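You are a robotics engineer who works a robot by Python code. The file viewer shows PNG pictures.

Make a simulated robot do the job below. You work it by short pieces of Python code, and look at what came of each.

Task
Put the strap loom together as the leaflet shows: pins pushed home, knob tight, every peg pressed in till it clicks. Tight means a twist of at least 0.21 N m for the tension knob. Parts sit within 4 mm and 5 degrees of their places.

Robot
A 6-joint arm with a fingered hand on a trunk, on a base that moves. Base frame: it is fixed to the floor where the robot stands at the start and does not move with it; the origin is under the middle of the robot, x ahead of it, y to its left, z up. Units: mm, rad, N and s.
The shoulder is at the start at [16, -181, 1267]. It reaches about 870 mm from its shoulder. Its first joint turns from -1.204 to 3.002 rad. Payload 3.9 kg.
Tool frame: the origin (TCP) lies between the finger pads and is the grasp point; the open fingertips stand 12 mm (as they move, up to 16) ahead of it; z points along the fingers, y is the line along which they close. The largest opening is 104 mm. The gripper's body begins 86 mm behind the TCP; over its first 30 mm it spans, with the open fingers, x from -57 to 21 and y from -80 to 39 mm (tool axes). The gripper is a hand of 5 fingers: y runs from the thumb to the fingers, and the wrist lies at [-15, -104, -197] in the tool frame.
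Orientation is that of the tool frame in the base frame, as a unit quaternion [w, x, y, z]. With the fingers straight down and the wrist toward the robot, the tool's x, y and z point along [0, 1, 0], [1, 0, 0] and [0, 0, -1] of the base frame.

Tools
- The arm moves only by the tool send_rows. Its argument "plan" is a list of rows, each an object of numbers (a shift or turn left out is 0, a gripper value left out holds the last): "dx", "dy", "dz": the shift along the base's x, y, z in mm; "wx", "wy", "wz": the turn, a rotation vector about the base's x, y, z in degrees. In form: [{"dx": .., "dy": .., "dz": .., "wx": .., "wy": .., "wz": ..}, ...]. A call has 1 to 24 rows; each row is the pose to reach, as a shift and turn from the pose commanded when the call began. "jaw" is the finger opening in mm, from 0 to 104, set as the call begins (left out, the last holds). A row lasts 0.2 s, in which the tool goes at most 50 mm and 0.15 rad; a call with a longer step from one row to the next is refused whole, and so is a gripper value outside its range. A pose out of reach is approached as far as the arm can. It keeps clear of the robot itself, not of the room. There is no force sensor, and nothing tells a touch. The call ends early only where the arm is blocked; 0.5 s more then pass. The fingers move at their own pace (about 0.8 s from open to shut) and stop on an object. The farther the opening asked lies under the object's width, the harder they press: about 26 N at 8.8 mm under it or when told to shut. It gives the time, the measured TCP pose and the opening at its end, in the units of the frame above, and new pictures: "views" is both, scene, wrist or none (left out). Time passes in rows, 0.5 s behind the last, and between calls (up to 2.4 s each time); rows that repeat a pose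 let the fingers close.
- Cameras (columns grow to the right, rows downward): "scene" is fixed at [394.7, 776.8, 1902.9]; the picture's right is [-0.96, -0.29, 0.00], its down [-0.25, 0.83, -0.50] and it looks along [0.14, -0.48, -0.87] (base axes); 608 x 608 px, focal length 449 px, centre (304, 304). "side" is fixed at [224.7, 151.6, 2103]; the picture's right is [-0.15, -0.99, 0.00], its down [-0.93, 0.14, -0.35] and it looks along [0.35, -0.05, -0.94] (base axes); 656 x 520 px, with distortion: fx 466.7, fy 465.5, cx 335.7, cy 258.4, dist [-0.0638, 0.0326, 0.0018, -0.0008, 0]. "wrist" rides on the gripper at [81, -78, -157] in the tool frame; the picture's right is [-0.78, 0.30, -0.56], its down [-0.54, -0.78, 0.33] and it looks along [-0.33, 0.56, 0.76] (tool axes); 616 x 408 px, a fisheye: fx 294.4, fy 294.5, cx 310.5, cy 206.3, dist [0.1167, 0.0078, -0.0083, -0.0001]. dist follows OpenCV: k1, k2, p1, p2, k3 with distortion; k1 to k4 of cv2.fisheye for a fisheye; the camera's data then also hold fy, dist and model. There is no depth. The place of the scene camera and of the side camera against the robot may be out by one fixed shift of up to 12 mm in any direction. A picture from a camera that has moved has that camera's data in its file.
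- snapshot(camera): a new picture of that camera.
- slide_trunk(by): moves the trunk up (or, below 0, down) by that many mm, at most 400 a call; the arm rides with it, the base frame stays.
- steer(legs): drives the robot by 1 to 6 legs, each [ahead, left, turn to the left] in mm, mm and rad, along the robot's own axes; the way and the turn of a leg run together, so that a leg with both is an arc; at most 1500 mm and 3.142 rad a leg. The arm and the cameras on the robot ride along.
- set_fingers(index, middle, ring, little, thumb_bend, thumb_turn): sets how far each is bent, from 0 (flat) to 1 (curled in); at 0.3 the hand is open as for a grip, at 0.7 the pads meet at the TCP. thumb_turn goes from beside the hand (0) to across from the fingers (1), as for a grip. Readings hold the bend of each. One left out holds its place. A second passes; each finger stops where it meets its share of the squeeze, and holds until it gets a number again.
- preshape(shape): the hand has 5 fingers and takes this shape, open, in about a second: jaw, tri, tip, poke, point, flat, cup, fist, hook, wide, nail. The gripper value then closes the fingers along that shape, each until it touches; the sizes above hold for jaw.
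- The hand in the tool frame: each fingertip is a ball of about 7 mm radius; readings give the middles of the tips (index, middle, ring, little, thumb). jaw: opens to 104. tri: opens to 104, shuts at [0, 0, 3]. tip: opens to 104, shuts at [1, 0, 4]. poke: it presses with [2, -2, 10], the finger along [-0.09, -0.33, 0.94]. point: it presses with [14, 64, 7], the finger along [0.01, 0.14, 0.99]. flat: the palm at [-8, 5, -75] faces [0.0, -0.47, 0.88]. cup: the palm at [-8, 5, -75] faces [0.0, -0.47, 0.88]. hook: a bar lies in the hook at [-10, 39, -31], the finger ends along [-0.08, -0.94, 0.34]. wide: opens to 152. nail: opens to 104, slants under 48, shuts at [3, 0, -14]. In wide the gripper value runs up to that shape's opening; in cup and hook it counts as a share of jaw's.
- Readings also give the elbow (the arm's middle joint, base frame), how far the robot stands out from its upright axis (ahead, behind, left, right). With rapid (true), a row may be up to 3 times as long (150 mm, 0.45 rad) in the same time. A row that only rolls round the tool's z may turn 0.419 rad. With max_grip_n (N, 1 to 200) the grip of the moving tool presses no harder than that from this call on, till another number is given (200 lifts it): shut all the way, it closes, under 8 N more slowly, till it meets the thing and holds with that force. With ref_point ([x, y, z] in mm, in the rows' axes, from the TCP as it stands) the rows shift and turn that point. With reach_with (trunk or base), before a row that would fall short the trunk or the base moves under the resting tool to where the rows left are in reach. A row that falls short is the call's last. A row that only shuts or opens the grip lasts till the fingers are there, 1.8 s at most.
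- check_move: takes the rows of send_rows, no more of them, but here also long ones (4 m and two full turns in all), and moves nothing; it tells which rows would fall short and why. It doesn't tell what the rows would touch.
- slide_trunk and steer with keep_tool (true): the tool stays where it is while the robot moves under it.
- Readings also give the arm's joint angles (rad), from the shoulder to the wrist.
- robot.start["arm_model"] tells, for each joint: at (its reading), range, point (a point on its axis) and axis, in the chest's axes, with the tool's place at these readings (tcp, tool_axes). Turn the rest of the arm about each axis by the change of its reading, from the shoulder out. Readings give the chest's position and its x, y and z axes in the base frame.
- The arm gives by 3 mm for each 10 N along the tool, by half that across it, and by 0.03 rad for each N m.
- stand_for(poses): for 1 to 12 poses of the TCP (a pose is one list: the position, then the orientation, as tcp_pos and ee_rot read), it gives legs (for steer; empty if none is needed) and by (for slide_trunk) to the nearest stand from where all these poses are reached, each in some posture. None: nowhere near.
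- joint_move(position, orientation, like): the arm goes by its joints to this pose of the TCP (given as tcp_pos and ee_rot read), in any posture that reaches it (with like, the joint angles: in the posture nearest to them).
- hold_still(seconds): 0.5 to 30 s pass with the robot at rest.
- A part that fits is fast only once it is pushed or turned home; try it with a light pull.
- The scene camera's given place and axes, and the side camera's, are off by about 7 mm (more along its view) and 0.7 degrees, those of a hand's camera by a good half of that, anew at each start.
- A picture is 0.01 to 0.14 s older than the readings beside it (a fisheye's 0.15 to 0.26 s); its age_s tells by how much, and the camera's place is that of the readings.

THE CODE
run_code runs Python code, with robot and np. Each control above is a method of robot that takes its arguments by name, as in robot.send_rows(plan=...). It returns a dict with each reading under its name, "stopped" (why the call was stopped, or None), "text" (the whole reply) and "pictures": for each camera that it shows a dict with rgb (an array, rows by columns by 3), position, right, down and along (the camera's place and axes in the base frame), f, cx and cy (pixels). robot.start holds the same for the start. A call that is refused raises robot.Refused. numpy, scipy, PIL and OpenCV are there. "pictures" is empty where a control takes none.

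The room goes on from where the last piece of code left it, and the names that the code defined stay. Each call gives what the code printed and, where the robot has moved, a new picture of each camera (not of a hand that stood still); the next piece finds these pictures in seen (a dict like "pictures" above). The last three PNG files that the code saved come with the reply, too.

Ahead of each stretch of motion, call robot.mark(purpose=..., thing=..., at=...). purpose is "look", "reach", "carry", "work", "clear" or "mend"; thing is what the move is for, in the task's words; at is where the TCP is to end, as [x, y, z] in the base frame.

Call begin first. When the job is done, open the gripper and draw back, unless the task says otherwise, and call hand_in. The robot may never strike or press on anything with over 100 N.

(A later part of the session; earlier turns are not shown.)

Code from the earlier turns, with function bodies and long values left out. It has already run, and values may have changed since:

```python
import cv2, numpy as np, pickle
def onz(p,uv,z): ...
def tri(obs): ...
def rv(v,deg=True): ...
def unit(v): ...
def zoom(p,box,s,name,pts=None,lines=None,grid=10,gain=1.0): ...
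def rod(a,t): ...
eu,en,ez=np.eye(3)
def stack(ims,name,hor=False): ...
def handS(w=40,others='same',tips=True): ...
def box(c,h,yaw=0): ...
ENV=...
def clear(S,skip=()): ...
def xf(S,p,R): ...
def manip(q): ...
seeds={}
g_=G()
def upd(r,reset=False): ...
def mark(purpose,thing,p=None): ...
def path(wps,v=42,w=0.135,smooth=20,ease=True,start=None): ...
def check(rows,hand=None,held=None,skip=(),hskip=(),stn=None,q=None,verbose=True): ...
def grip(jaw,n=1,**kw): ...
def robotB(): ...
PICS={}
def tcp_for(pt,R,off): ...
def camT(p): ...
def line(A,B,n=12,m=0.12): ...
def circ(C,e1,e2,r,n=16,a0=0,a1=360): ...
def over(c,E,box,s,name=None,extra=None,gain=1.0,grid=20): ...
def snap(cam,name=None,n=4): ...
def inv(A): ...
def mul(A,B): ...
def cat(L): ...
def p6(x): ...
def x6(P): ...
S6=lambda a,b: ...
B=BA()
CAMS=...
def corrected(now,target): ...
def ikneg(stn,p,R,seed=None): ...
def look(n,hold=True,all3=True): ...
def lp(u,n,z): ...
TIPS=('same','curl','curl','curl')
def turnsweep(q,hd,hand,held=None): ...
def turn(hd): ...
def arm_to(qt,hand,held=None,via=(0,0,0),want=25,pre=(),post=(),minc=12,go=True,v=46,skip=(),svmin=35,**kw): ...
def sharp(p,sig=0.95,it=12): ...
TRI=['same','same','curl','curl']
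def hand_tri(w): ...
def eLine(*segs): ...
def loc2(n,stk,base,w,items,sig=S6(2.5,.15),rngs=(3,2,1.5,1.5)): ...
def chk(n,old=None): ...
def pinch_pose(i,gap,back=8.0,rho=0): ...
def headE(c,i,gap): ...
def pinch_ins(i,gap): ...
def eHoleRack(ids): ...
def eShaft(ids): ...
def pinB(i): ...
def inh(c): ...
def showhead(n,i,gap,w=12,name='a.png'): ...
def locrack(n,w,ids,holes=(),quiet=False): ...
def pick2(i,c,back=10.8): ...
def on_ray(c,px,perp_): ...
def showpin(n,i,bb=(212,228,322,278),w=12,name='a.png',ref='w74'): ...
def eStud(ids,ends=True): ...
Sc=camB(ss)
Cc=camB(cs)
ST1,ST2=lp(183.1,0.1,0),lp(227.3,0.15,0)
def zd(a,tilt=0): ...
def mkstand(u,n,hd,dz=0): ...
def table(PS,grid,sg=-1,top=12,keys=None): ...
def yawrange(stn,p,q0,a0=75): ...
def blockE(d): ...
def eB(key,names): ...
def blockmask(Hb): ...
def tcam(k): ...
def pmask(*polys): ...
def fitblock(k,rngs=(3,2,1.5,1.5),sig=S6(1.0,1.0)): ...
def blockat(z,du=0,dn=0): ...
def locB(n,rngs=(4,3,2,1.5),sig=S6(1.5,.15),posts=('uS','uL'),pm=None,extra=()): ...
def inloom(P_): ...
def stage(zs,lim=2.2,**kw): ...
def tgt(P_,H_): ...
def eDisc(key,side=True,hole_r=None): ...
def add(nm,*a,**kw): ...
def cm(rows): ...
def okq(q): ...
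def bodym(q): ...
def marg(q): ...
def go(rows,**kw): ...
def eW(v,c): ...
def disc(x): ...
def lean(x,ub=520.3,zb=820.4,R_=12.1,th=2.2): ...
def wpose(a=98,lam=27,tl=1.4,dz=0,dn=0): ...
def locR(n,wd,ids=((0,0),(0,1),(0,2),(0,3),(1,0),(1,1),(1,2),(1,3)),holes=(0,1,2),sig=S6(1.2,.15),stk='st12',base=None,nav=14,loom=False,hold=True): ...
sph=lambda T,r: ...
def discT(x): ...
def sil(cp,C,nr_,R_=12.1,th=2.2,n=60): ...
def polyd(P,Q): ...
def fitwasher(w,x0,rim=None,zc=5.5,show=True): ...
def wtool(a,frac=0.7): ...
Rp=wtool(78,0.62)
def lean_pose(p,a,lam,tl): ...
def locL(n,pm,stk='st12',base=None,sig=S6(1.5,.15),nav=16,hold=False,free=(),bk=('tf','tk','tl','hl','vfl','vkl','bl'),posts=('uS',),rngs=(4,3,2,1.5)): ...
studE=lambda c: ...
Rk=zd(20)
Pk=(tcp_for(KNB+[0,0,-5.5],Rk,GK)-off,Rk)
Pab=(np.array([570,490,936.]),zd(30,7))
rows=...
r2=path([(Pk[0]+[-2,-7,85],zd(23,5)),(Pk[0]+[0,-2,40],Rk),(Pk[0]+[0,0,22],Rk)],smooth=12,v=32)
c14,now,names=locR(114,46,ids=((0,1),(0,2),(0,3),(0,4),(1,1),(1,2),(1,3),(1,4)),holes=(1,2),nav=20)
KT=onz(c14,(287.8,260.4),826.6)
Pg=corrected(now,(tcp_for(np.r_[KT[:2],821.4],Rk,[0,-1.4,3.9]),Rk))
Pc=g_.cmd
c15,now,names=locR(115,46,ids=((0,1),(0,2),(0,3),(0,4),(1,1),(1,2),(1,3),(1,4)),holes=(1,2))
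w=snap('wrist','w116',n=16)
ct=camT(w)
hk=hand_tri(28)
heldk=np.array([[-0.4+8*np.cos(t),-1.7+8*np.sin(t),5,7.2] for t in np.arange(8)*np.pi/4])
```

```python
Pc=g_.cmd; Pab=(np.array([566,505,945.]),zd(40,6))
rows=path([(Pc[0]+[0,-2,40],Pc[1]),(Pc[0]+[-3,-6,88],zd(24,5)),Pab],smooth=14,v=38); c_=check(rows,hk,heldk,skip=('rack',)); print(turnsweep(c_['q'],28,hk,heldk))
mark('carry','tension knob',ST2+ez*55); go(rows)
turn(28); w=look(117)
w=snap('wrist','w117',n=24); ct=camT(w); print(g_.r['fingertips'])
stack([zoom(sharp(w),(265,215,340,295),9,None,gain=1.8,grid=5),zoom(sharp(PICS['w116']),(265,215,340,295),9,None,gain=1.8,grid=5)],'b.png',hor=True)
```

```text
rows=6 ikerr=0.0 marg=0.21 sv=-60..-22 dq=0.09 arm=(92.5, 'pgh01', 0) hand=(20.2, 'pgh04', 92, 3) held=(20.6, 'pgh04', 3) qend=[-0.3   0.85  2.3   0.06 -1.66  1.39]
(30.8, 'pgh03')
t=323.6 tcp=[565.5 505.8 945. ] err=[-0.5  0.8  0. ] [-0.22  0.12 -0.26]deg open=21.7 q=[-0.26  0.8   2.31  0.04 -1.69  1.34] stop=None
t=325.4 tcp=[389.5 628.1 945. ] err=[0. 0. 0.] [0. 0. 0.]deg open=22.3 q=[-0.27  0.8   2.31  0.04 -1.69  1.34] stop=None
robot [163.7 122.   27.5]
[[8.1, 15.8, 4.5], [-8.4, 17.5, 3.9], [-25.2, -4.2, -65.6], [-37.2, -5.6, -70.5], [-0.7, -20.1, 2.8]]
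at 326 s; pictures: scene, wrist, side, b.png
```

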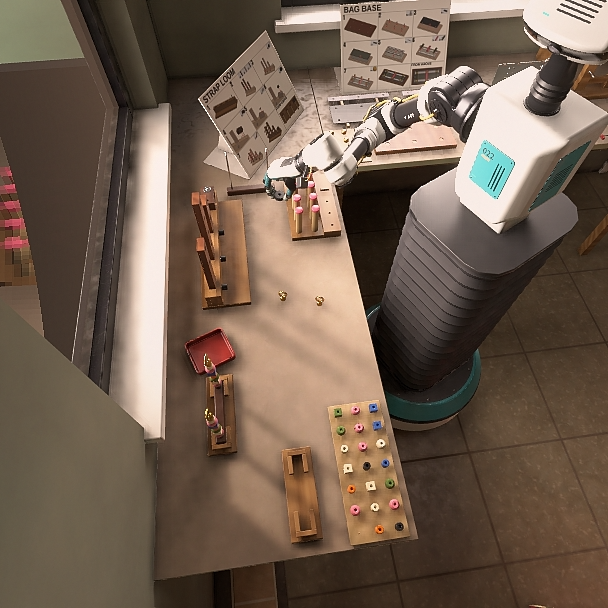

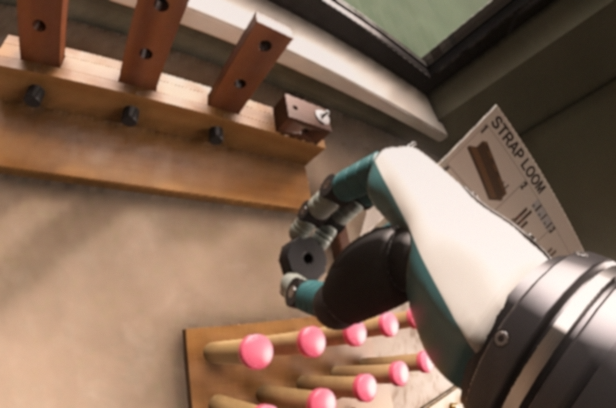

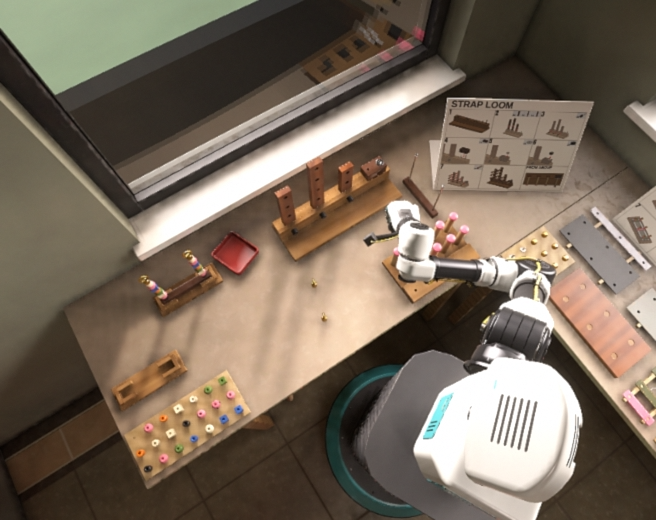

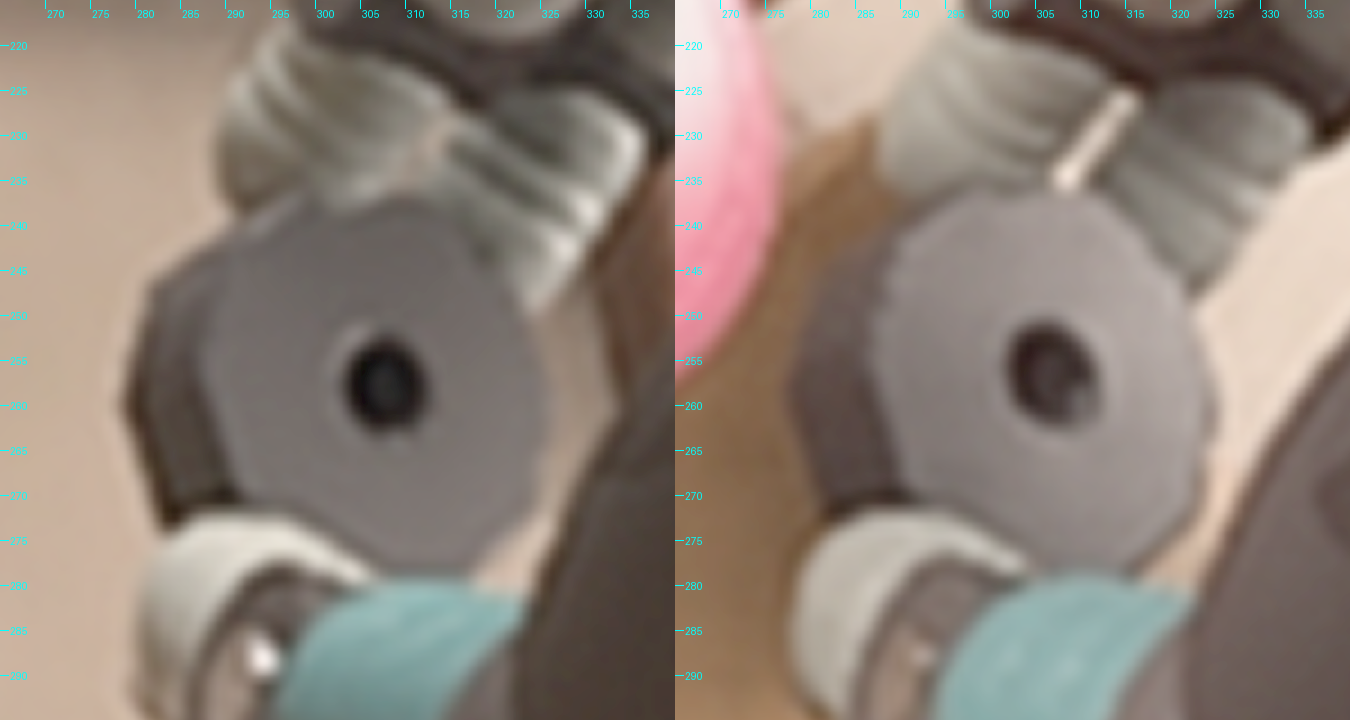

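```python
V=onz(c14,[(280,239.8),(292,240),(302,248),(307,260),(305,271.5),(297,280),(285,282),(268.5,259),(271,248)],826.6)-KT; print(np.hypot(V[:,0],V[:,1]).round(1),np.degrees(np.arctan2(V[:,1],V[:,0])).round(0))
NK=10; B.par('kd',[15.4,12.0,3.6],[.6,1.5,.5])
def knobE(cp,P_,d,top=True,holeE=True):
    """knob frame: origin in the middle of its top, z up"""
    R_,h,r=d; cl=P_[1].T@(cp-P_[0]); a=np.arange(NK+1)*2*np.pi/NK; Vv=np.c_[R_*np.cos(a),R_*np.sin(a),0*a]; L=[]; vis=[]
    for i in range(NK):
        mid=(Vv[i]+Vv[i+1])/2; vis.append((cl-mid)@unit(mid)>0)
    for i in range(NK):
        L.append(line(Vv[i],Vv[i+1],4,0.2))
        sh=-ez*h if vis[i] else 0*ez; L.append(line(Vv[i]+sh,Vv[i+1]+sh,3,0.25))
    if holeE: L.append(circ([0,0,0],eu,en,r,12))
    X,T=cat(L); return X@P_[1].T+P_[0],T@P_[1].T
def eKnob(key,holeE=True): return lambda v,c:knobE(c['position'],p6(v[key]),v['kd'],holeE=holeE)
a0=np.degrees(np.angle(np.exp(1j*NK*np.arctan2(V[:,1],V[:,0])).mean()))/NK; print(a0)
B.par('KR',x6((KT,rod(ez,np.radians(a0)))),np.r_[1,1,.5,np.radians([.05,.05,5])]); nm=[]
for k in('w114','w115'):
    B.obs=[o for o in B.obs if o['name']!=k+'K']; B.add(k+'K',CAMS[k],eKnob('KR')); nm.append(k+'K')
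B.solve(['KR','kd','dw115'],only=nm+['w115P'],rngs=(2,1.5,1.2,1.2)); B.pr('KR','kd')
stack([B.draw(['w114K'],(255,230,320,295),10,None,gain=1.7),B.draw(['w115K'],(268,228,333,293),10,None,gain=1.7)],'b.png',hor=True)
```

```text
[15.5 15.8 15.9 16.3 15.8 15.2 15.5 15.1 15.2] [  67.   30.   -7.  -41.  -73. -108. -146.  135.  104.]
-4.445800993022243
w115P:44/0.33 w114K:76/0.17 w115K:75/0.21
KR [578.15 479.52 826.74  -0.     0.01  -4.19] +- [0.28 0.15 0.47 0.05 0.05 1.2 ]
kd [15.86 11.62  4.26] +- [0.07 0.3  0.13]
at 326 s; pictures: b.png
```

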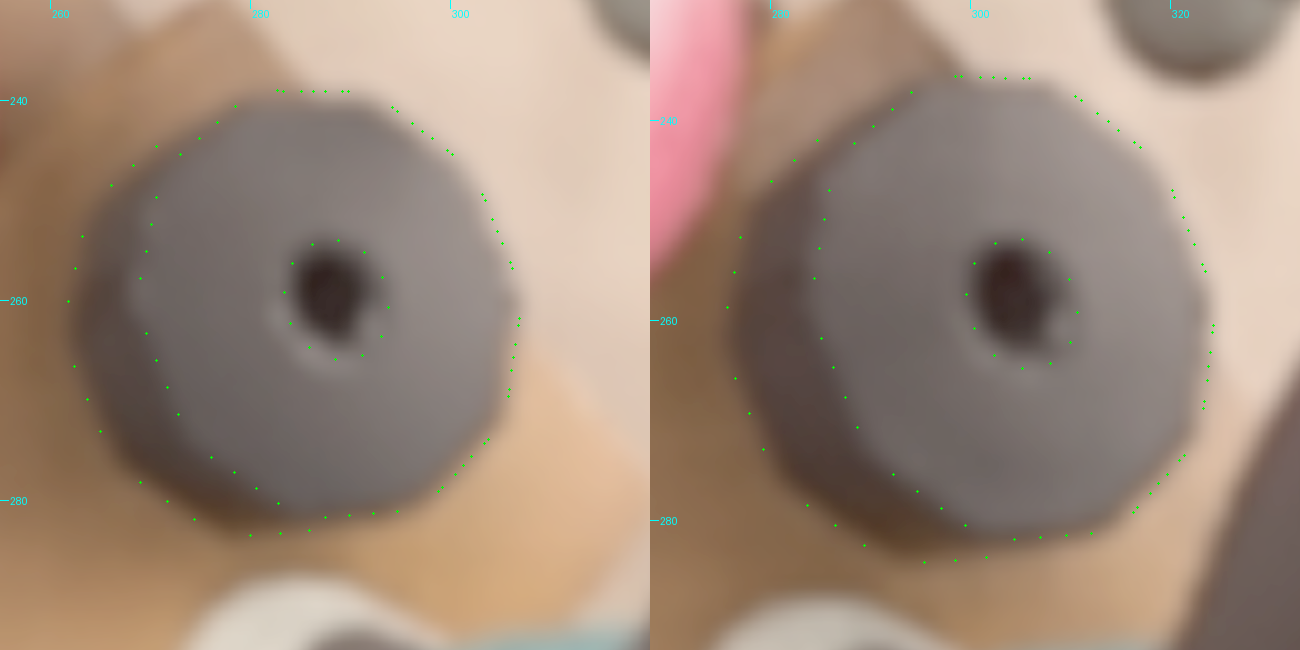

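```python
c15=CAMS['w115'](B.v); Hk=mul(inv(c15['tcpc']),p6(B.v['KR'])); print('before closing',Hk[0],Hk[1][:,2])
thumbK=[(274,276),(282,270),(297,269),(308,276),(324,277),(330,300),(274,300)]; fingK=[(286,225),(288,238),(300,240),(312,240),(322,252),(335,245),(335,220)]
def fitknob(k,H0,sig=np.r_[1.5,1.5,1.0,np.radians([3,3,6])],show=True,pm=None):
    B.par('HK',x6(H0),sig); nm=k+'H'; B.obs=[o for o in B.obs if o['name']!=nm]
    # parameters about the knob's own frame, to keep clear of the half turn
    B.par('HK',np.zeros(6),sig)
    def pose(v): x=v['HK']; return H0[0]+x[:3],rv(x[3:],False)@H0[1]
    B.add(nm,tcam(k),lambda v,c:knobE(c['position'],pose(v),v['kd']),pm or pmask(thumbK,fingK))
    B.solve(['HK'],only=[nm],rngs=(2.5,2,1.5,1.2)); H=pose(B.v); print('knob in hand',H[0].round(2),'axis',H[1][:,2].round(3),'spin',np.degrees(B.v['HK'][5]).round(1),'sd',B.sd['HK'][:3].round(2),np.degrees(B.sd['HK'][3:]).round(1))
    if show: return H,B.draw([nm],(268,225,335,292),10,None,gain=1.8)
    return H
Hk1,i1=fitknob('w116',(Hk[0]+[-1,0.3,-0.3],Hk[1])); Hk2,i2=fitknob('w117',(Hk1[0]+[-1,-0.5,0],Hk1[1])); stack([i1,i2],'b.png',hor=True)
base13=robotB()[:2]; B.par('st13',B.v['st12'],[3,3,2,.3]); B.sg['BK'][:2]=0.25; B.m['BK']=B.v['BK'].copy()
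handK=[(275,300),(275,240),(290,215),(335,170),(380,145),(420,140),(616,250),(616,408),(440,408),(405,300),(330,330)]
c17,now,names=locL(117,pmask(handK),stk='st13',base=base13,sig=S6(.7,.1),nav=0,free=['st13'],bk=None,posts=('uS','uL','uM'),rngs=(6,4,3,2,1.5)); B.pr('st13')
```

```text
before closing [-0.67 -1.44 -1.67] [ 0.    0.01 -1.  ]
w116H:42/0.10
knob in hand [-1.63  0.03 -1.85] axis [-0.03  0.06 -1.  ] spin 6.5 sd [0.36 0.37 0.7 ] [1.3 0.9 2.3]
w117H:39/0.14
knob in hand [-2.69  0.1  -1.09] axis [-0.04  0.04 -1.  ] spin -0.5 sd [0.35 0.38 0.69] [1.3 0.9 2.3]
w117L:114/0.11 w117s:37/0.40 w117z:32/0.18 w117l:26/0.08 w117x:24/0.07 w117m:16/0.05 w117y:16/0.17
w117 [387.3 628.3 945.8] -cmd [-2.2   0.16  0.84] [-0.06 -0.03 -0.02] sd [0.68 0.68 0.66]
st13 [-2.05  0.6   0.77  0.02] +- [1.23 0.79 0.71 0.1 ]
at 326 s; pictures: b.png
```

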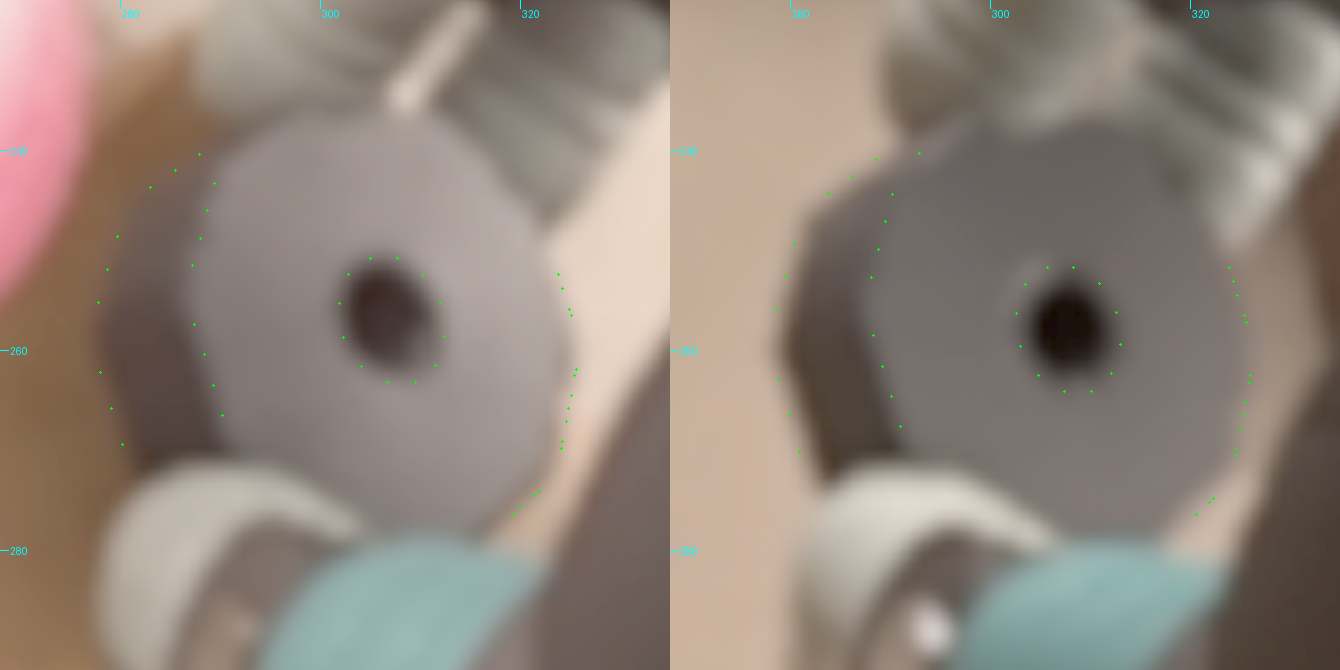

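```python
Hk=(np.array([-2.25,-0.35,-2.0]),Hk2[1]); KH=14.2
ax=Hk[1][:,2]; v=np.cross(ax,[0,0,-1.]); Rt=rod(unit(v),np.arcsin(np.linalg.norm(v))*0.85); KB=Hk[0]-ax*KH; print(KB,Rt@ax)
STU=lp(227.0,0.0,0)
def kpose(a,zb,KB_=None,Rt_=None):
    """tool pose with the knob's underside at loom height zb over the stud"""
    R=zd(a)@(Rt if Rt_ is None else Rt_); return tcp_for(STU+ez*zb,R,KB if KB_ is None else KB_),R
off=now[0]-g_.cmd[0]
for a in range(135,0,-15):
    P_=kpose(a,40); q=ikneg(g_.stn,P_[0]-off,P_[1],seeds[('k2',-1)])
    print(a,None if q is None else (q.round(2),round(marg(q),2),round(manip(q)),clear(g_.stn.arm(q))[:2],clear(xf(hand_tri(44),*P_),('block','stud2','washer'))))
Ph=kpose(118,44.7+7); Ph=(Ph[0]-off,Ph[1])
rows=path([(np.array([478,780,945.]),zd(108,2)),(Ph[0]+[-2,-6,22],Ph[1]),Ph],smooth=16,v=42); c_=check(rows,hk,heldk); print(cm(rows)[:80])
```

```text
[-1.71 -0.92 12.18] [-0.01  0.01 -1.  ]
135 (array([ 0.7 ,  0.89,  0.75,  1.19, -1.21, -1.  ]), np.float64(0.71), -27, (14.2, 'leaf2'), (25.4, 'stud1', 90))
120 (array([ 0.46,  0.92,  1.04,  1.11, -1.05, -0.54]), np.float64(0.96), -46, (24.5, 'leaf2'), (30.9, 'stud1', 90))
105 (array([ 0.36,  0.91,  1.18,  0.88, -0.98, -0.11]), np.float64(1.03), -56, (46.9, 'leaf2'), (37.1, 'stud1', 90))
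90 (array([ 0.33,  0.86,  1.24,  0.61, -1.01,  0.27]), np.float64(1.0), -64, (74.3, 'leaf2'), (41.6, 'beam', 89))
75 (array([ 0.37,  0.78,  1.23,  0.35, -1.1 ,  0.57]), np.float64(0.91), -71, (99.5, 'pgh02'), (40.5, 'stud1', 89))
60 (array([ 0.45,  0.7 ,  1.17,  0.14, -1.21,  0.8 ]), np.float64(0.8), -74, (91.8, 'pgh01'), (34.4, 'stud1', 89))
45 (array([ 0.55,  0.63,  1.05, -0.05, -1.31,  1.01]), np.float64(0.7), -71, (66.9, 'upL'), (28.7, 'stud1', 89))
30 (array([ 0.68,  0.57,  0.87, -0.21, -1.39,  1.21]), np.float64(0.62), -60, (38.6, 'upL'), (24.0, 'stud1', 89))
15 (array([ 0.86,  0.52,  0.6 , -0.34, -1.42,  1.43]), np.float64(0.56), -39, (14.4, 'upL'), (21.1, 'stud1', 89))
rows=9 ikerr=96.5 marg=0.23 sv=-49..28 dq=0.57 arm=(33.1, 'leaf2', 8) hand=(16.6, 'stud2', 91, 8) held=(6.5, 'stud2', 8) qend=[ 0.44  0.94  1.1   1.09 -1.05 -0.45]
would fall short: row 2, 3, 4, 5, 6, 7, 8, 9 (row 2: the arm can't take that pos
at 326 s; pictures: scene, wrist, side
```

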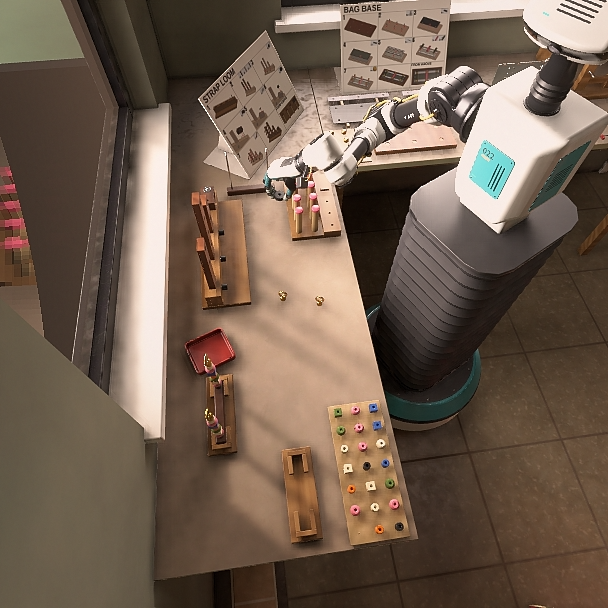

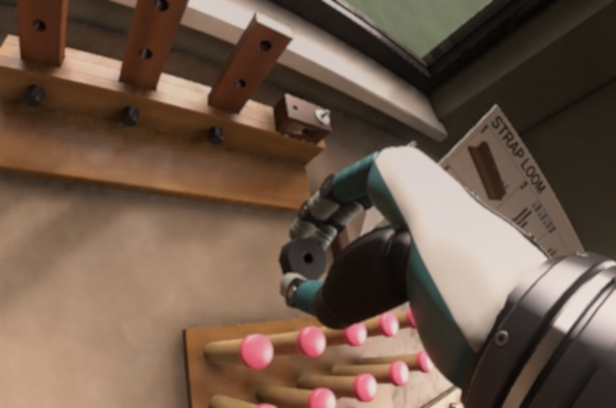

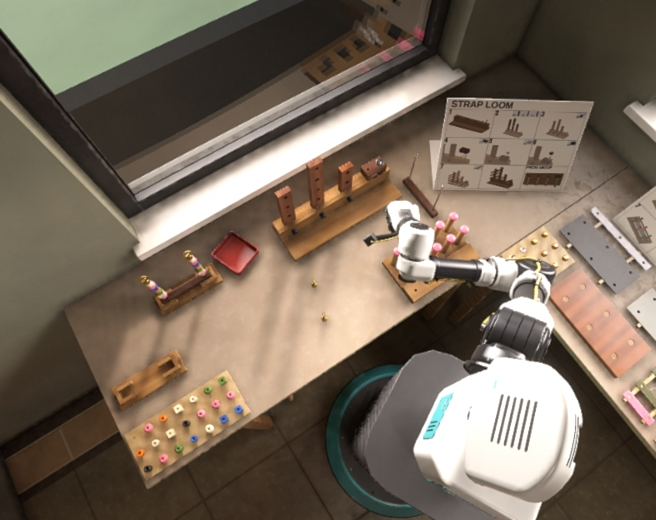

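```python
qh=ikneg(g_.stn,Ph[0]+[-3,-10,26],Ph[1],np.array([0.46,0.92,1.04,1.11,-1.05,-0.54]))
rows=arm_to(qh,hk,heldk,post=[Ph],go=False,want=28,v=44); print(np.array([p for p,R in rows]).round(0).tolist()); print([min(clear(xf(hk,*r))[:2],clear(xf(heldk,*r))[:2]) for r in rows]); print(cm(rows)[:80])
```

```text
rows=9 ikerr=0.0 marg=0.29 sv=-54..-28 dq=0.30 arm=(33.1, 'leaf2', 8) hand=(16.6, 'stud2', 91, 8) held=(6.5, 'stud2', 8) qend=[ 0.44  0.94  1.1   1.09 -1.05 -0.45]
[[391.0, 648.0, 942.0], [397.0, 679.0, 937.0], [406.0, 710.0, 935.0], [420.0, 739.0, 934.0], [436.0, 767.0, 934.0], [456.0, 793.0, 935.0], [478.0, 815.0, 936.0], [499.0, 835.0, 929.0], [502.0, 843.0, 910.0]]
[(49.9, 'pgh10'), (75.4, 'pgh10'), (79.4, 'upS'), (51.5, 'upS'), (33.0, 'upS'), (35.3, 'upS'), (37.8, 'stud2'), (25.6, 'stud2'), (6.5, 'stud2')]
every row is in reach
fingertips at the last pose, as now bent (base frame): [[9
at 326 s; pictures: scene, wrist, side
```

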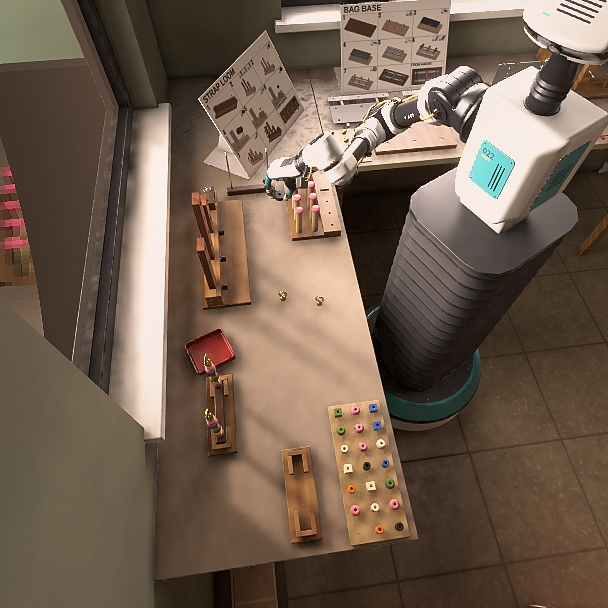

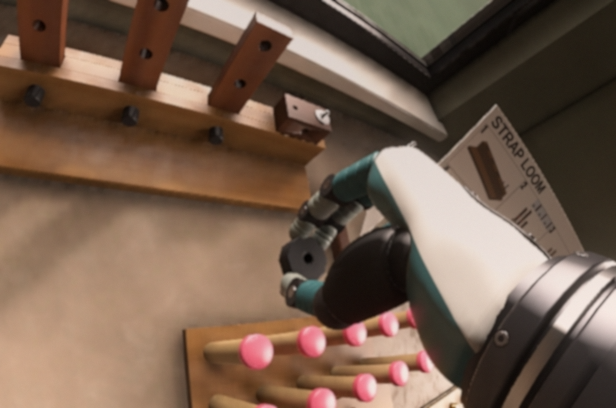

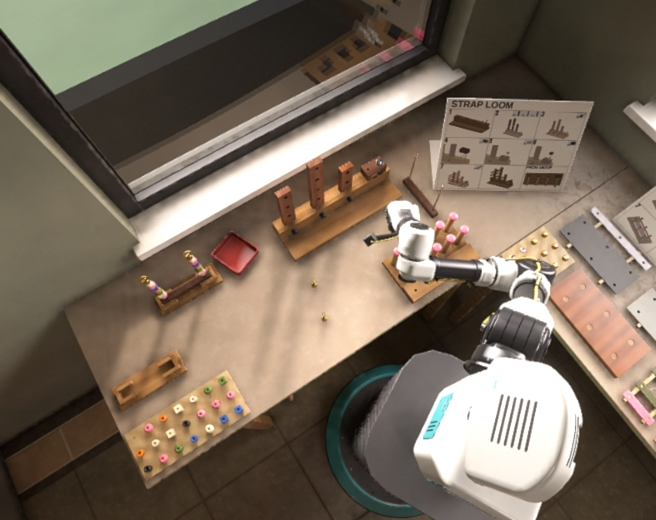

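```python
c0=CAMS['w100'](B.v)
print('leaf top left',tri([(Sc,(446.5,97.2)),(Cc,(197.5,98.0)),(c17,(496,104))]))
print('leaf top right',tri([(Sc,(593.5,100.8)),(Cc,(265.5,31))]))
print('wire1 top',tri([(c0,(316,41)),(CAMS['w105'](B.v),(477,108))]),ENV['wire1'],ENV['wire2'],ENV['leaf2'])
print('wire base',onz(c0,[(251,122),(271,208)],797))
```

```text
leaf top left (array([ 712.99,  837.9 , 1046.5 ]), [array([0.3, 0.1]), array([-0. ,  0.1]), array([-0.1, -0.5])])
leaf top right (array([1069.1 ,  604.66, 1041.41]), [array([-0. ,  0.8]), array([-0.5, -0.5])])
wire1 top (array([574.48, 771.79, 957.12]), [array([0.8, 0.2]), array([-0.3, -0.5])]) ('z', array([574. , 774. , 871.5]), 4, 90.5) ('z', array([575. , 650. , 871.5]), 4, 90.5) (array([837., 656., 987.]), array([215.,  45.,  70.]), np.float64(-0.5759586531581288))
wire base [[578.75 778.04 797.  ]
 [580.82 652.35 797.  ]]
at 326 s; pictures: none, as the robot has not moved
```

```python
ENV['leaf2']=box([865,684,985],[218,48,68],-33.2)
A0=126; Ph=kpose(A0,44.7+7); Ph=(Ph[0]-off,Ph[1])
qh=ikneg(g_.stn,Ph[0]+[-3,-10,26],Ph[1],qh)
rows=arm_to(qh,hk,heldk,post=[Ph],go=False,want=28,v=42); print([min(clear(xf(hk,*r))[:2],clear(xf(heldk,*r))[:2]) for r in rows])
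mark('carry','tension knob',Ph[0]-ez*8); go(rows); w=look(118); print(g_.r['fingertips'])
```

```text
rows=10 ikerr=0.0 marg=0.28 sv=-53..-28 dq=0.30 arm=(43.3, 'leaf2', 9) hand=(16.5, 'stud2', 92, 9) held=(6.5, 'stud2', 9) qend=[ 0.53  0.93  0.98  1.17 -1.12 -0.69]
[(49.0, 'pgh10'), (70.8, 'pgh10'), (88.1, 'upS'), (62.2, 'upS'), (40.3, 'upS'), (28.4, 'upS'), (35.0, 'upS'), (37.3, 'stud2'), (25.3, 'stud2'), (6.5, 'stud2')]
t=329.1 tcp=[501.4 841.6 910.5] err=[-1.  -1.1  0.6] [-0.11  0.03  0.07]deg open=21.9 q=[ 0.48  0.95  1.05  1.18 -1.12 -0.65] stop=None
[[7.4, 15.7, 3.3], [-7.6, 18.9, 4.0], [-25.2, -4.2, -65.6], [-37.2, -5.6, -70.5], [0.8, -19.7, 2.9]]
at 330 s; pictures: scene, wrist, side
```

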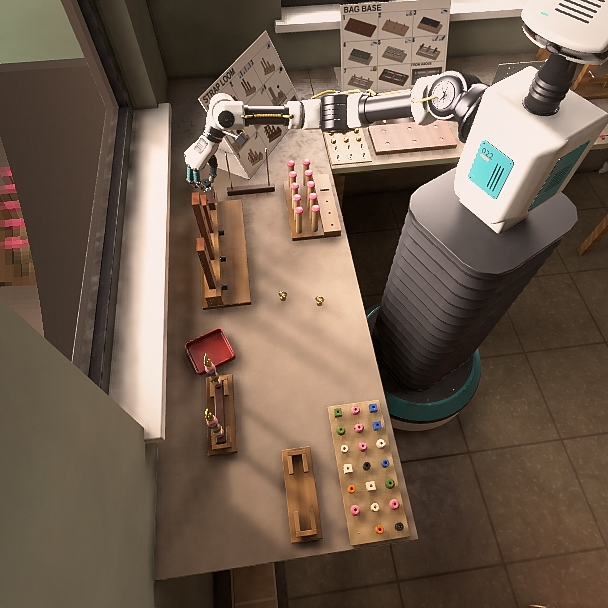

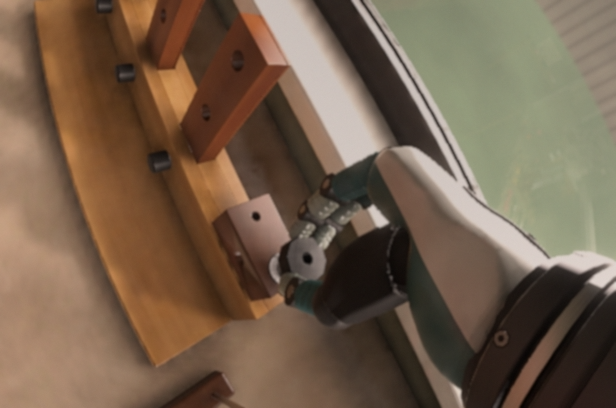

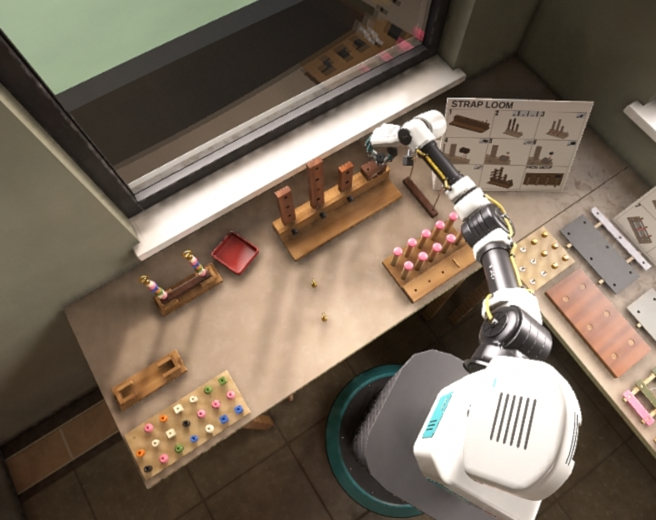

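```python
handK=[(268,262),(275,245),(290,215),(335,170),(380,145),(420,140),(616,250),(616,408),(440,408),(405,300),(330,330),(280,305)]
def lk(n,bk=('tf','tk','tl','hl','vfl','bf'),posts=('uS','uL'),hold=False,nav=20,pm=None): return locL(n,pm or pmask(handK),stk='st13',base=base13,nav=nav,hold=hold,bk=bk,posts=posts)
c18,now,names=lk(118,nav=24)
B.draw(names,(20,0,340,380),2.6,'a.png',gain=1.3)
H_,i1=fitknob('w118',(Hk[0],Hk2[1]),sig=np.r_[1.,1.,.4,np.radians([3,3,6])]); i1.save('b.png')
Kw=mul(now,H_); print('bottom rel stud top',Kw[0]-Kw[1][:,2]*KH-STU-ez*44.7,'axis',Kw[1][:,2].round(3))
```

```text
w118L:108/0.17 w118s:36/0.29 w118z:32/0.20 w118l:14/0.30 w118x:16/0.15 w118B:55/0.14
w118 [498.7 842.6 910.5] -cmd [-3.67  0.    0.55] [-0.13 -0.06  0.11] sd [0.12 0.13 0.17]
w118H:41/0.12
knob in hand [-1.87 -0.68 -1.79] axis [-0.07  0.04 -1.  ] spin -0.9 sd [0.2  0.24 0.37] [1.2 0.7 2.4]
bottom rel stud top [-1.98 -0.88  6.48] axis [0.03 0.03 1.  ]
at 330 s; pictures: a.png, b.png
```

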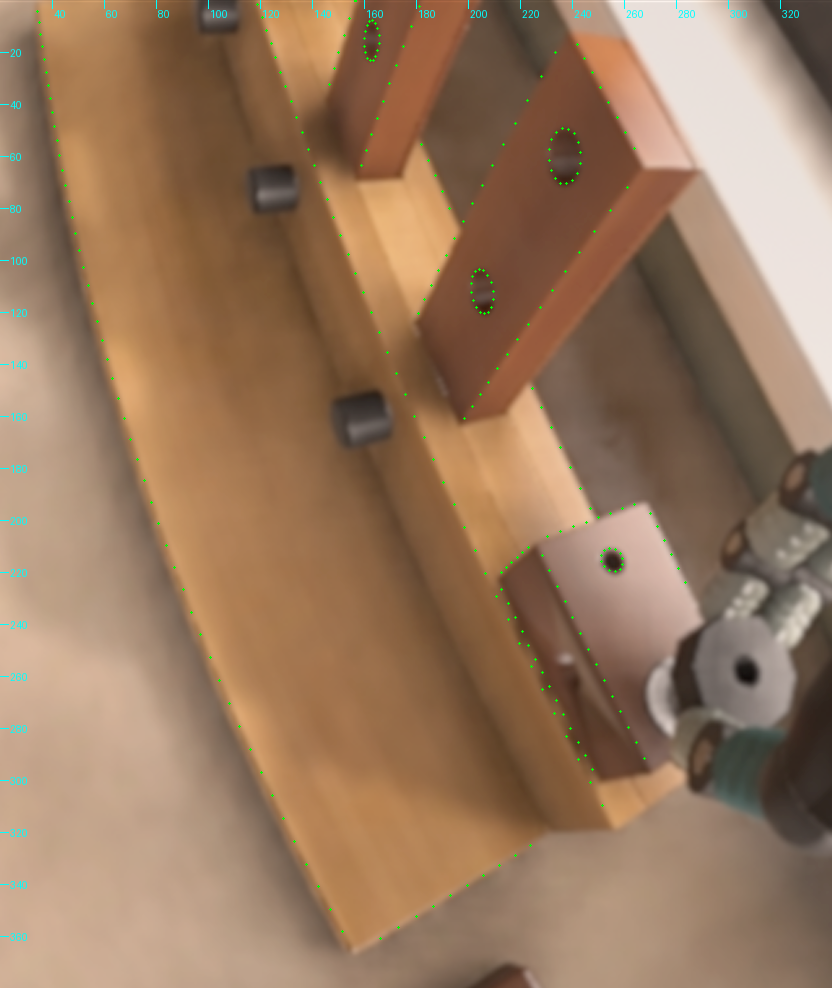

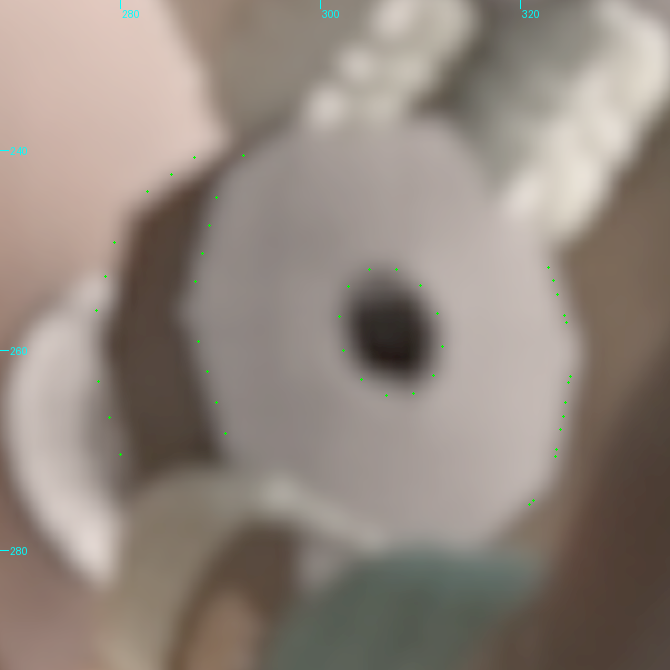

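```python
Hk=(np.array([-2.05,-0.5,-1.9]),Hk2[1]); ax=unit([-0.05,0.04,-1]); v=np.cross(ax,[0,0,-1.]); Rt=rod(unit(v),np.arcsin(np.linalg.norm(v))*0.85); KB=Hk[0]-ax*KH
rows=[corrected(now,kpose(A0,44.7+z)) for z in(4,1.5)]
go(rows); c19,now,names=lk(119,hold=True)
print('bottom rel stud top',now[0]+now[1]@KB-STU-ez*44.7,(now[1]@ax).round(3))
```

```text
t=330.3 tcp=[503.4 843.4 905.6] err=[-0.5  0.3  0.7] [ 0.06 -0.22  0.28]deg open=21.9 q=[ 0.48  0.95  1.04  1.18 -1.1  -0.66] stop=None
w119L:105/0.17 w119s:37/0.28 w119z:32/0.17 w119l:12/0.28 w119x:10/0.13 w119B:52/0.15
w119 [500.3 843.5 905.7] -cmd [-3.63  0.45  0.83] [-0.04 -0.22  0.2 ] sd [0.11 0.13 0.17]
bottom rel stud top [0.08 0.47 1.81] [-0.    0.01  1.  ]
at 331 s; pictures: scene, wrist, side
```

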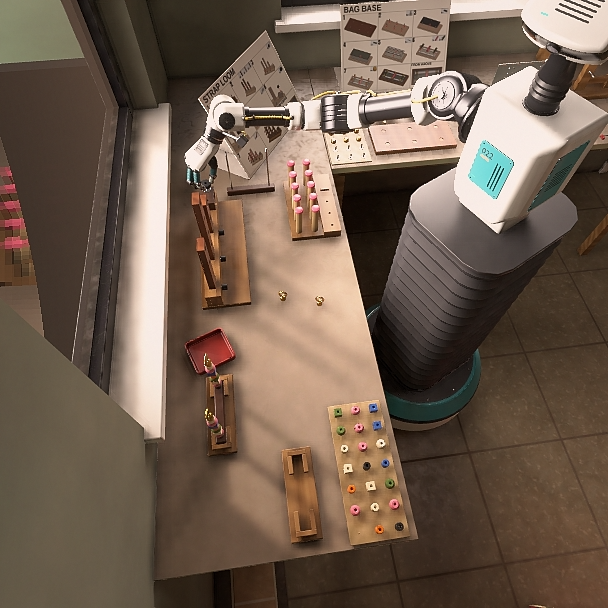

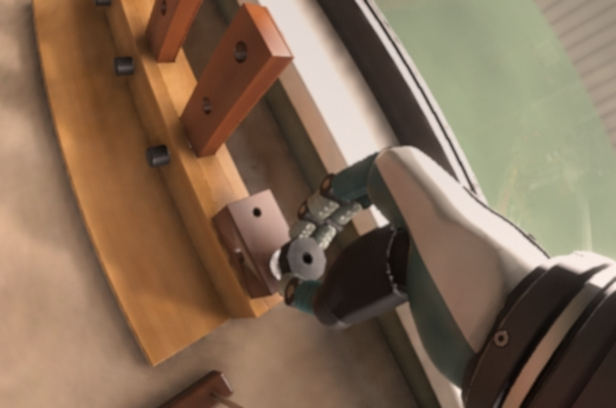

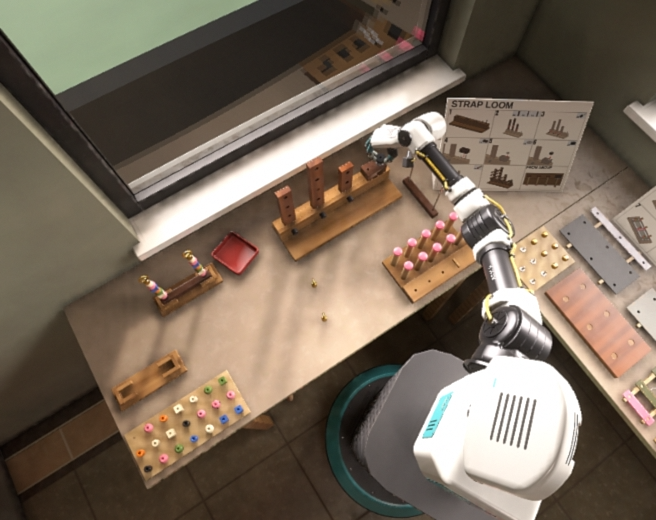

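```python
rows=[corrected(now,kpose(A0,44.7+z)) for z in(0,-1.7,-3.2)]
go(rows); c20,now,names=lk(120,hold=True); print(g_.r['fingertips'])
H_,i1=fitknob('w120',(Hk[0],Hk2[1]),sig=np.r_[1.,1.,.4,np.radians([3,3,6])]); i1.save('b.png')
print('bottom rel stud top',now[0]+now[1]@KB-STU-ez*44.7,(now[1]@ax).round(3))
```

```text
t=331.7 tcp=[502.4 842.4 900.4] err=[-1.6 -0.2  0.6] [-0.   -0.39 -0.1 ]deg open=22.1 q=[ 0.48  0.94  1.03  1.17 -1.09 -0.66] stop=None
w120L:103/0.16 w120s:35/0.28 w120z:32/0.25 w120l:10/0.32 w120x:7/0.14 w120B:48/0.13
w120 [500.3 843.2 900.2] -cmd [-3.62  0.57  0.33] [-0.07 -0.34 -0.15] sd [0.11 0.13 0.16]
[[7.4, 15.7, 3.3], [-7.6, 18.9, 4.0], [-25.2, -4.2, -65.6], [-37.2, -5.6, -70.5], [0.5, -19.9, 2.9]]
w120H:43/0.15
knob in hand [-2.04 -0.44 -1.69] axis [-0.08  0.04 -1.  ] spin -0.7 sd [0.2  0.23 0.37] [1.2 0.7 2.4]
bottom rel stud top [ 0.03  0.09 -3.71] [0.   0.01 1.  ]
at 332 s; pictures: scene, wrist, side, b.png
```

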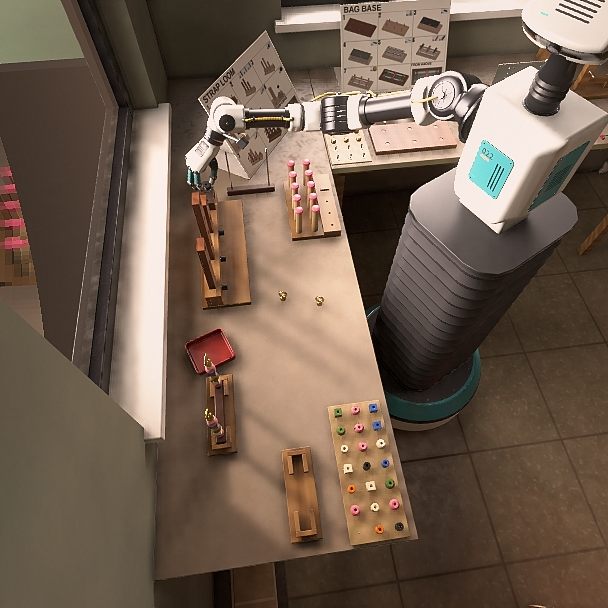

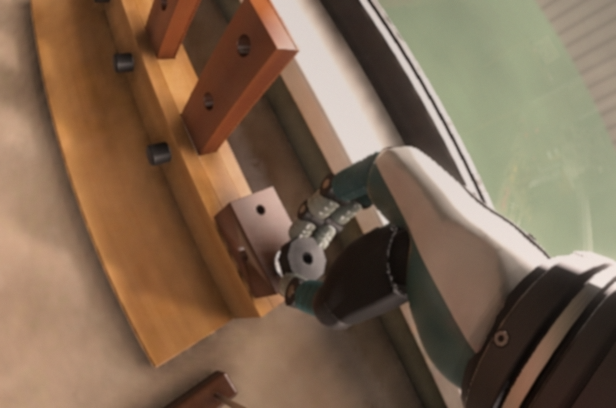

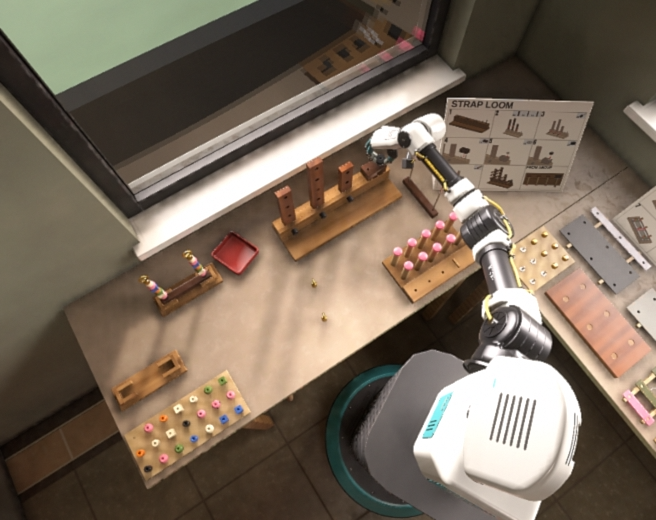

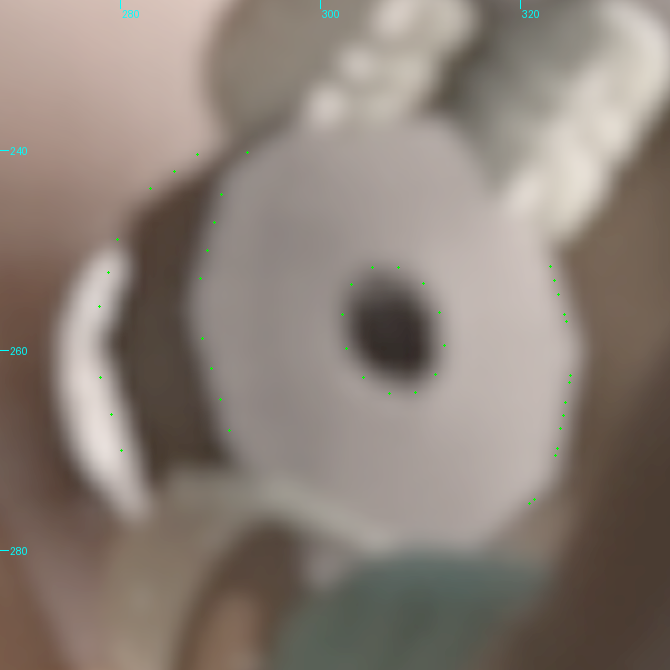

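```python
Pc=g_.cmd; go([(Pc[0]-ez*d,Pc[1]) for d in(1.6,3.2)]); c21,now,names=lk(121,hold=True); print(g_.r['fingertips'])
H_,i1=fitknob('w121',(Hk[0],Hk2[1]),sig=np.r_[1.,1.,.6,np.radians([3,3,6])]); i1.save('b.png')
print('bottom rel stud top',now[0]+now[1]@KB-STU-ez*44.7,(now[1]@ax).round(3))
```

```text
t=332.7 tcp=[501.2 843.1 898.5] err=[-2.7  0.5  1.9] [-0.09 -0.31 -0.09]deg open=22.1 q=[ 0.48  0.94  1.03  1.17 -1.09 -0.66] stop=None
w121L:103/0.17 w121s:34/0.31 w121z:32/0.34 w121l:10/0.34 w121x:6/0.29 w121B:47/0.14
w121 [499.9 842.9 898.5] -cmd [-3.97  0.29  1.86] [ 0.01 -0.39 -0.17] sd [0.11 0.13 0.16]
[[7.4, 15.7, 3.3], [-7.6, 18.9, 4.0], [-25.2, -4.2, -65.6], [-37.2, -5.6, -70.5], [0.5, -19.9, 2.9]]
w121H:42/0.14
knob in hand [-2.25 -0.16 -1.5 ] axis [-0.08  0.04 -1.  ] spin -1.2 sd [0.27 0.3  0.51] [1.3 0.7 2.3]
bottom rel stud top [-0.3  -0.17 -5.37] [-0.    0.01  1.  ]
at 333 s; pictures: scene, wrist, side, b.png
```

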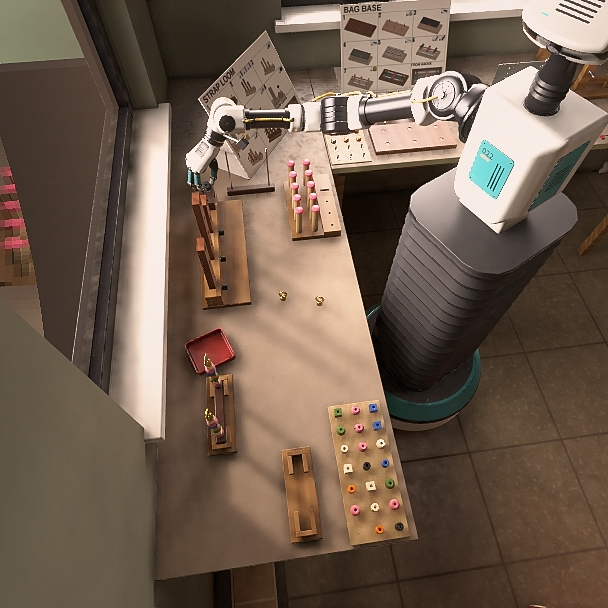

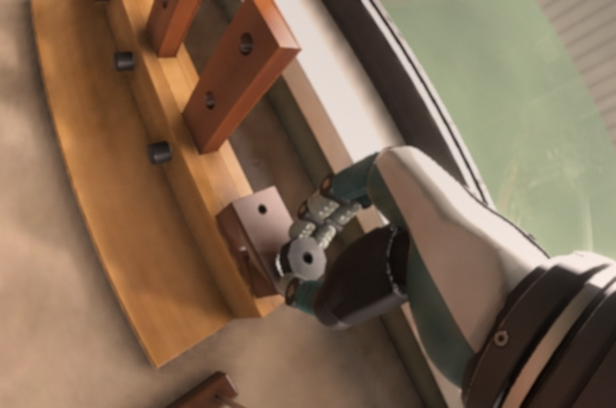

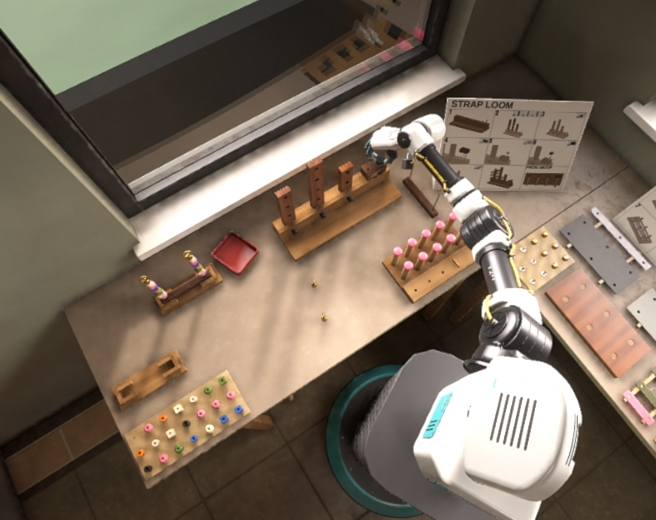

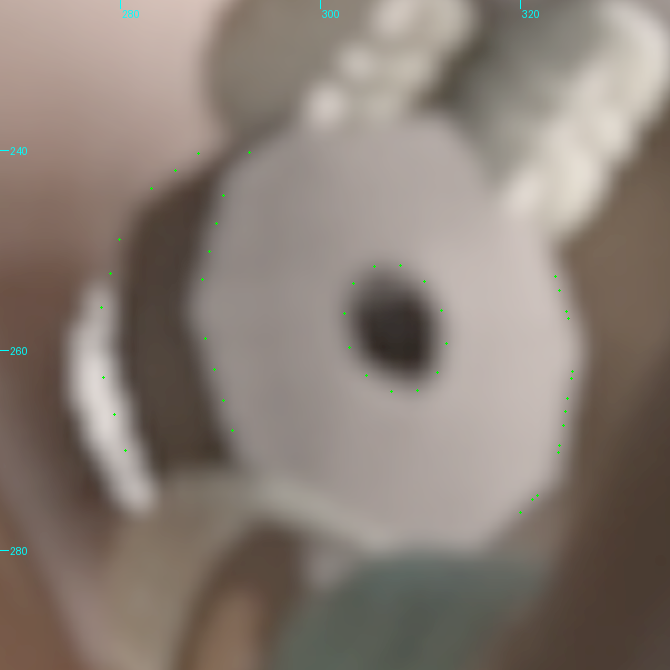

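```python
def twist(P_,piv,ang,dz=0,step=8.3,dxy=(0,0)):
    n=int(np.ceil(abs(ang)/step)); out=[]
    for i in range(1,n+1):
        t=i/n; Rz=rod(ez,np.radians(ang*t)); out.append((piv+Rz@(P_[0]-piv)+np.array([dxy[0],dxy[1],dz])*t,Rz@P_[1]))
    return out
Pc=g_.cmd; piv=Pc[0]+Pc[1]@(Hk[0]-ax*7)
rows=twist(Pc,piv,-102,-0.5,dxy=(-0.5,0)); c_=check(rows,hk,skip=('block','stud2','washer','stud1','beam')); print(c_['sv'].round(0))
mark('work','tension knob',rows[-1][0]); go(rows)
c22,now,names=lk(122,hold=True,bk=('tf','tk','tl','hl'),posts=('uS',)); print(g_.r['fingertips'])
H_,i1=fitknob('w122',(Hk[0],Hk2[1]),sig=np.r_[1.,1.,.6,np.radians([3,3,6])]); i1.save('b.png')
print('bottom rel stud top',now[0]+now[1]@KB-STU-ez*44.7,(now[1]@ax).round(3)); B.draw(names,(0,60,400,408),2.4,'a.png',gain=1.3)
```

```text
rows=13 ikerr=0.0 marg=0.59 sv=-74..-49 dq=0.23 arm=(27.6, 'upL', 12) hand=(39.7, 'wire1', 17, 12) held=(1000000000.0,) qend=[ 0.74  0.54  0.79 -0.27 -1.42  1.3 ]
[-49. -53. -58. -62. -66. -70. -73. -74. -74. -72. -68. -63. -54.]
t=336.2 tcp=[502.1 847.  897.2] err=[-2.9  1.8  1.1] [-0.27  0.21 -0.24]deg open=22.4 q=[ 0.74  0.55  0.8  -0.26 -1.44  1.3 ] stop=None
w122L:34/0.19 w122s:0/-1.00 w122z:0/-1.00 w122B:37/0.53
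w122 [500.8 845.6 899. ] -cmd [-4.29  0.38  2.88] [-0.17  0.14 -0.5 ] sd [0.23 0.21 0.58]
[[9.3, 15.2, 2.8], [-8.9, 18.7, 3.2], [-25.2, -4.2, -65.6], [-37.2, -5.6, -70.5], [-1.3, -18.7, 2.7]]
w122H:40/0.16
knob in hand [-2.72  0.17 -2.09] axis [-0.03  0.03 -1.  ] spin -0.9 sd [0.27 0.29 0.5 ] [1.3 0.9 2.4]
bottom rel stud top [-1.26  0.01 -4.86] [ 0.01 -0.01  1.  ]
at 337 s; pictures: scene, wrist, side, b.png, a.png
```

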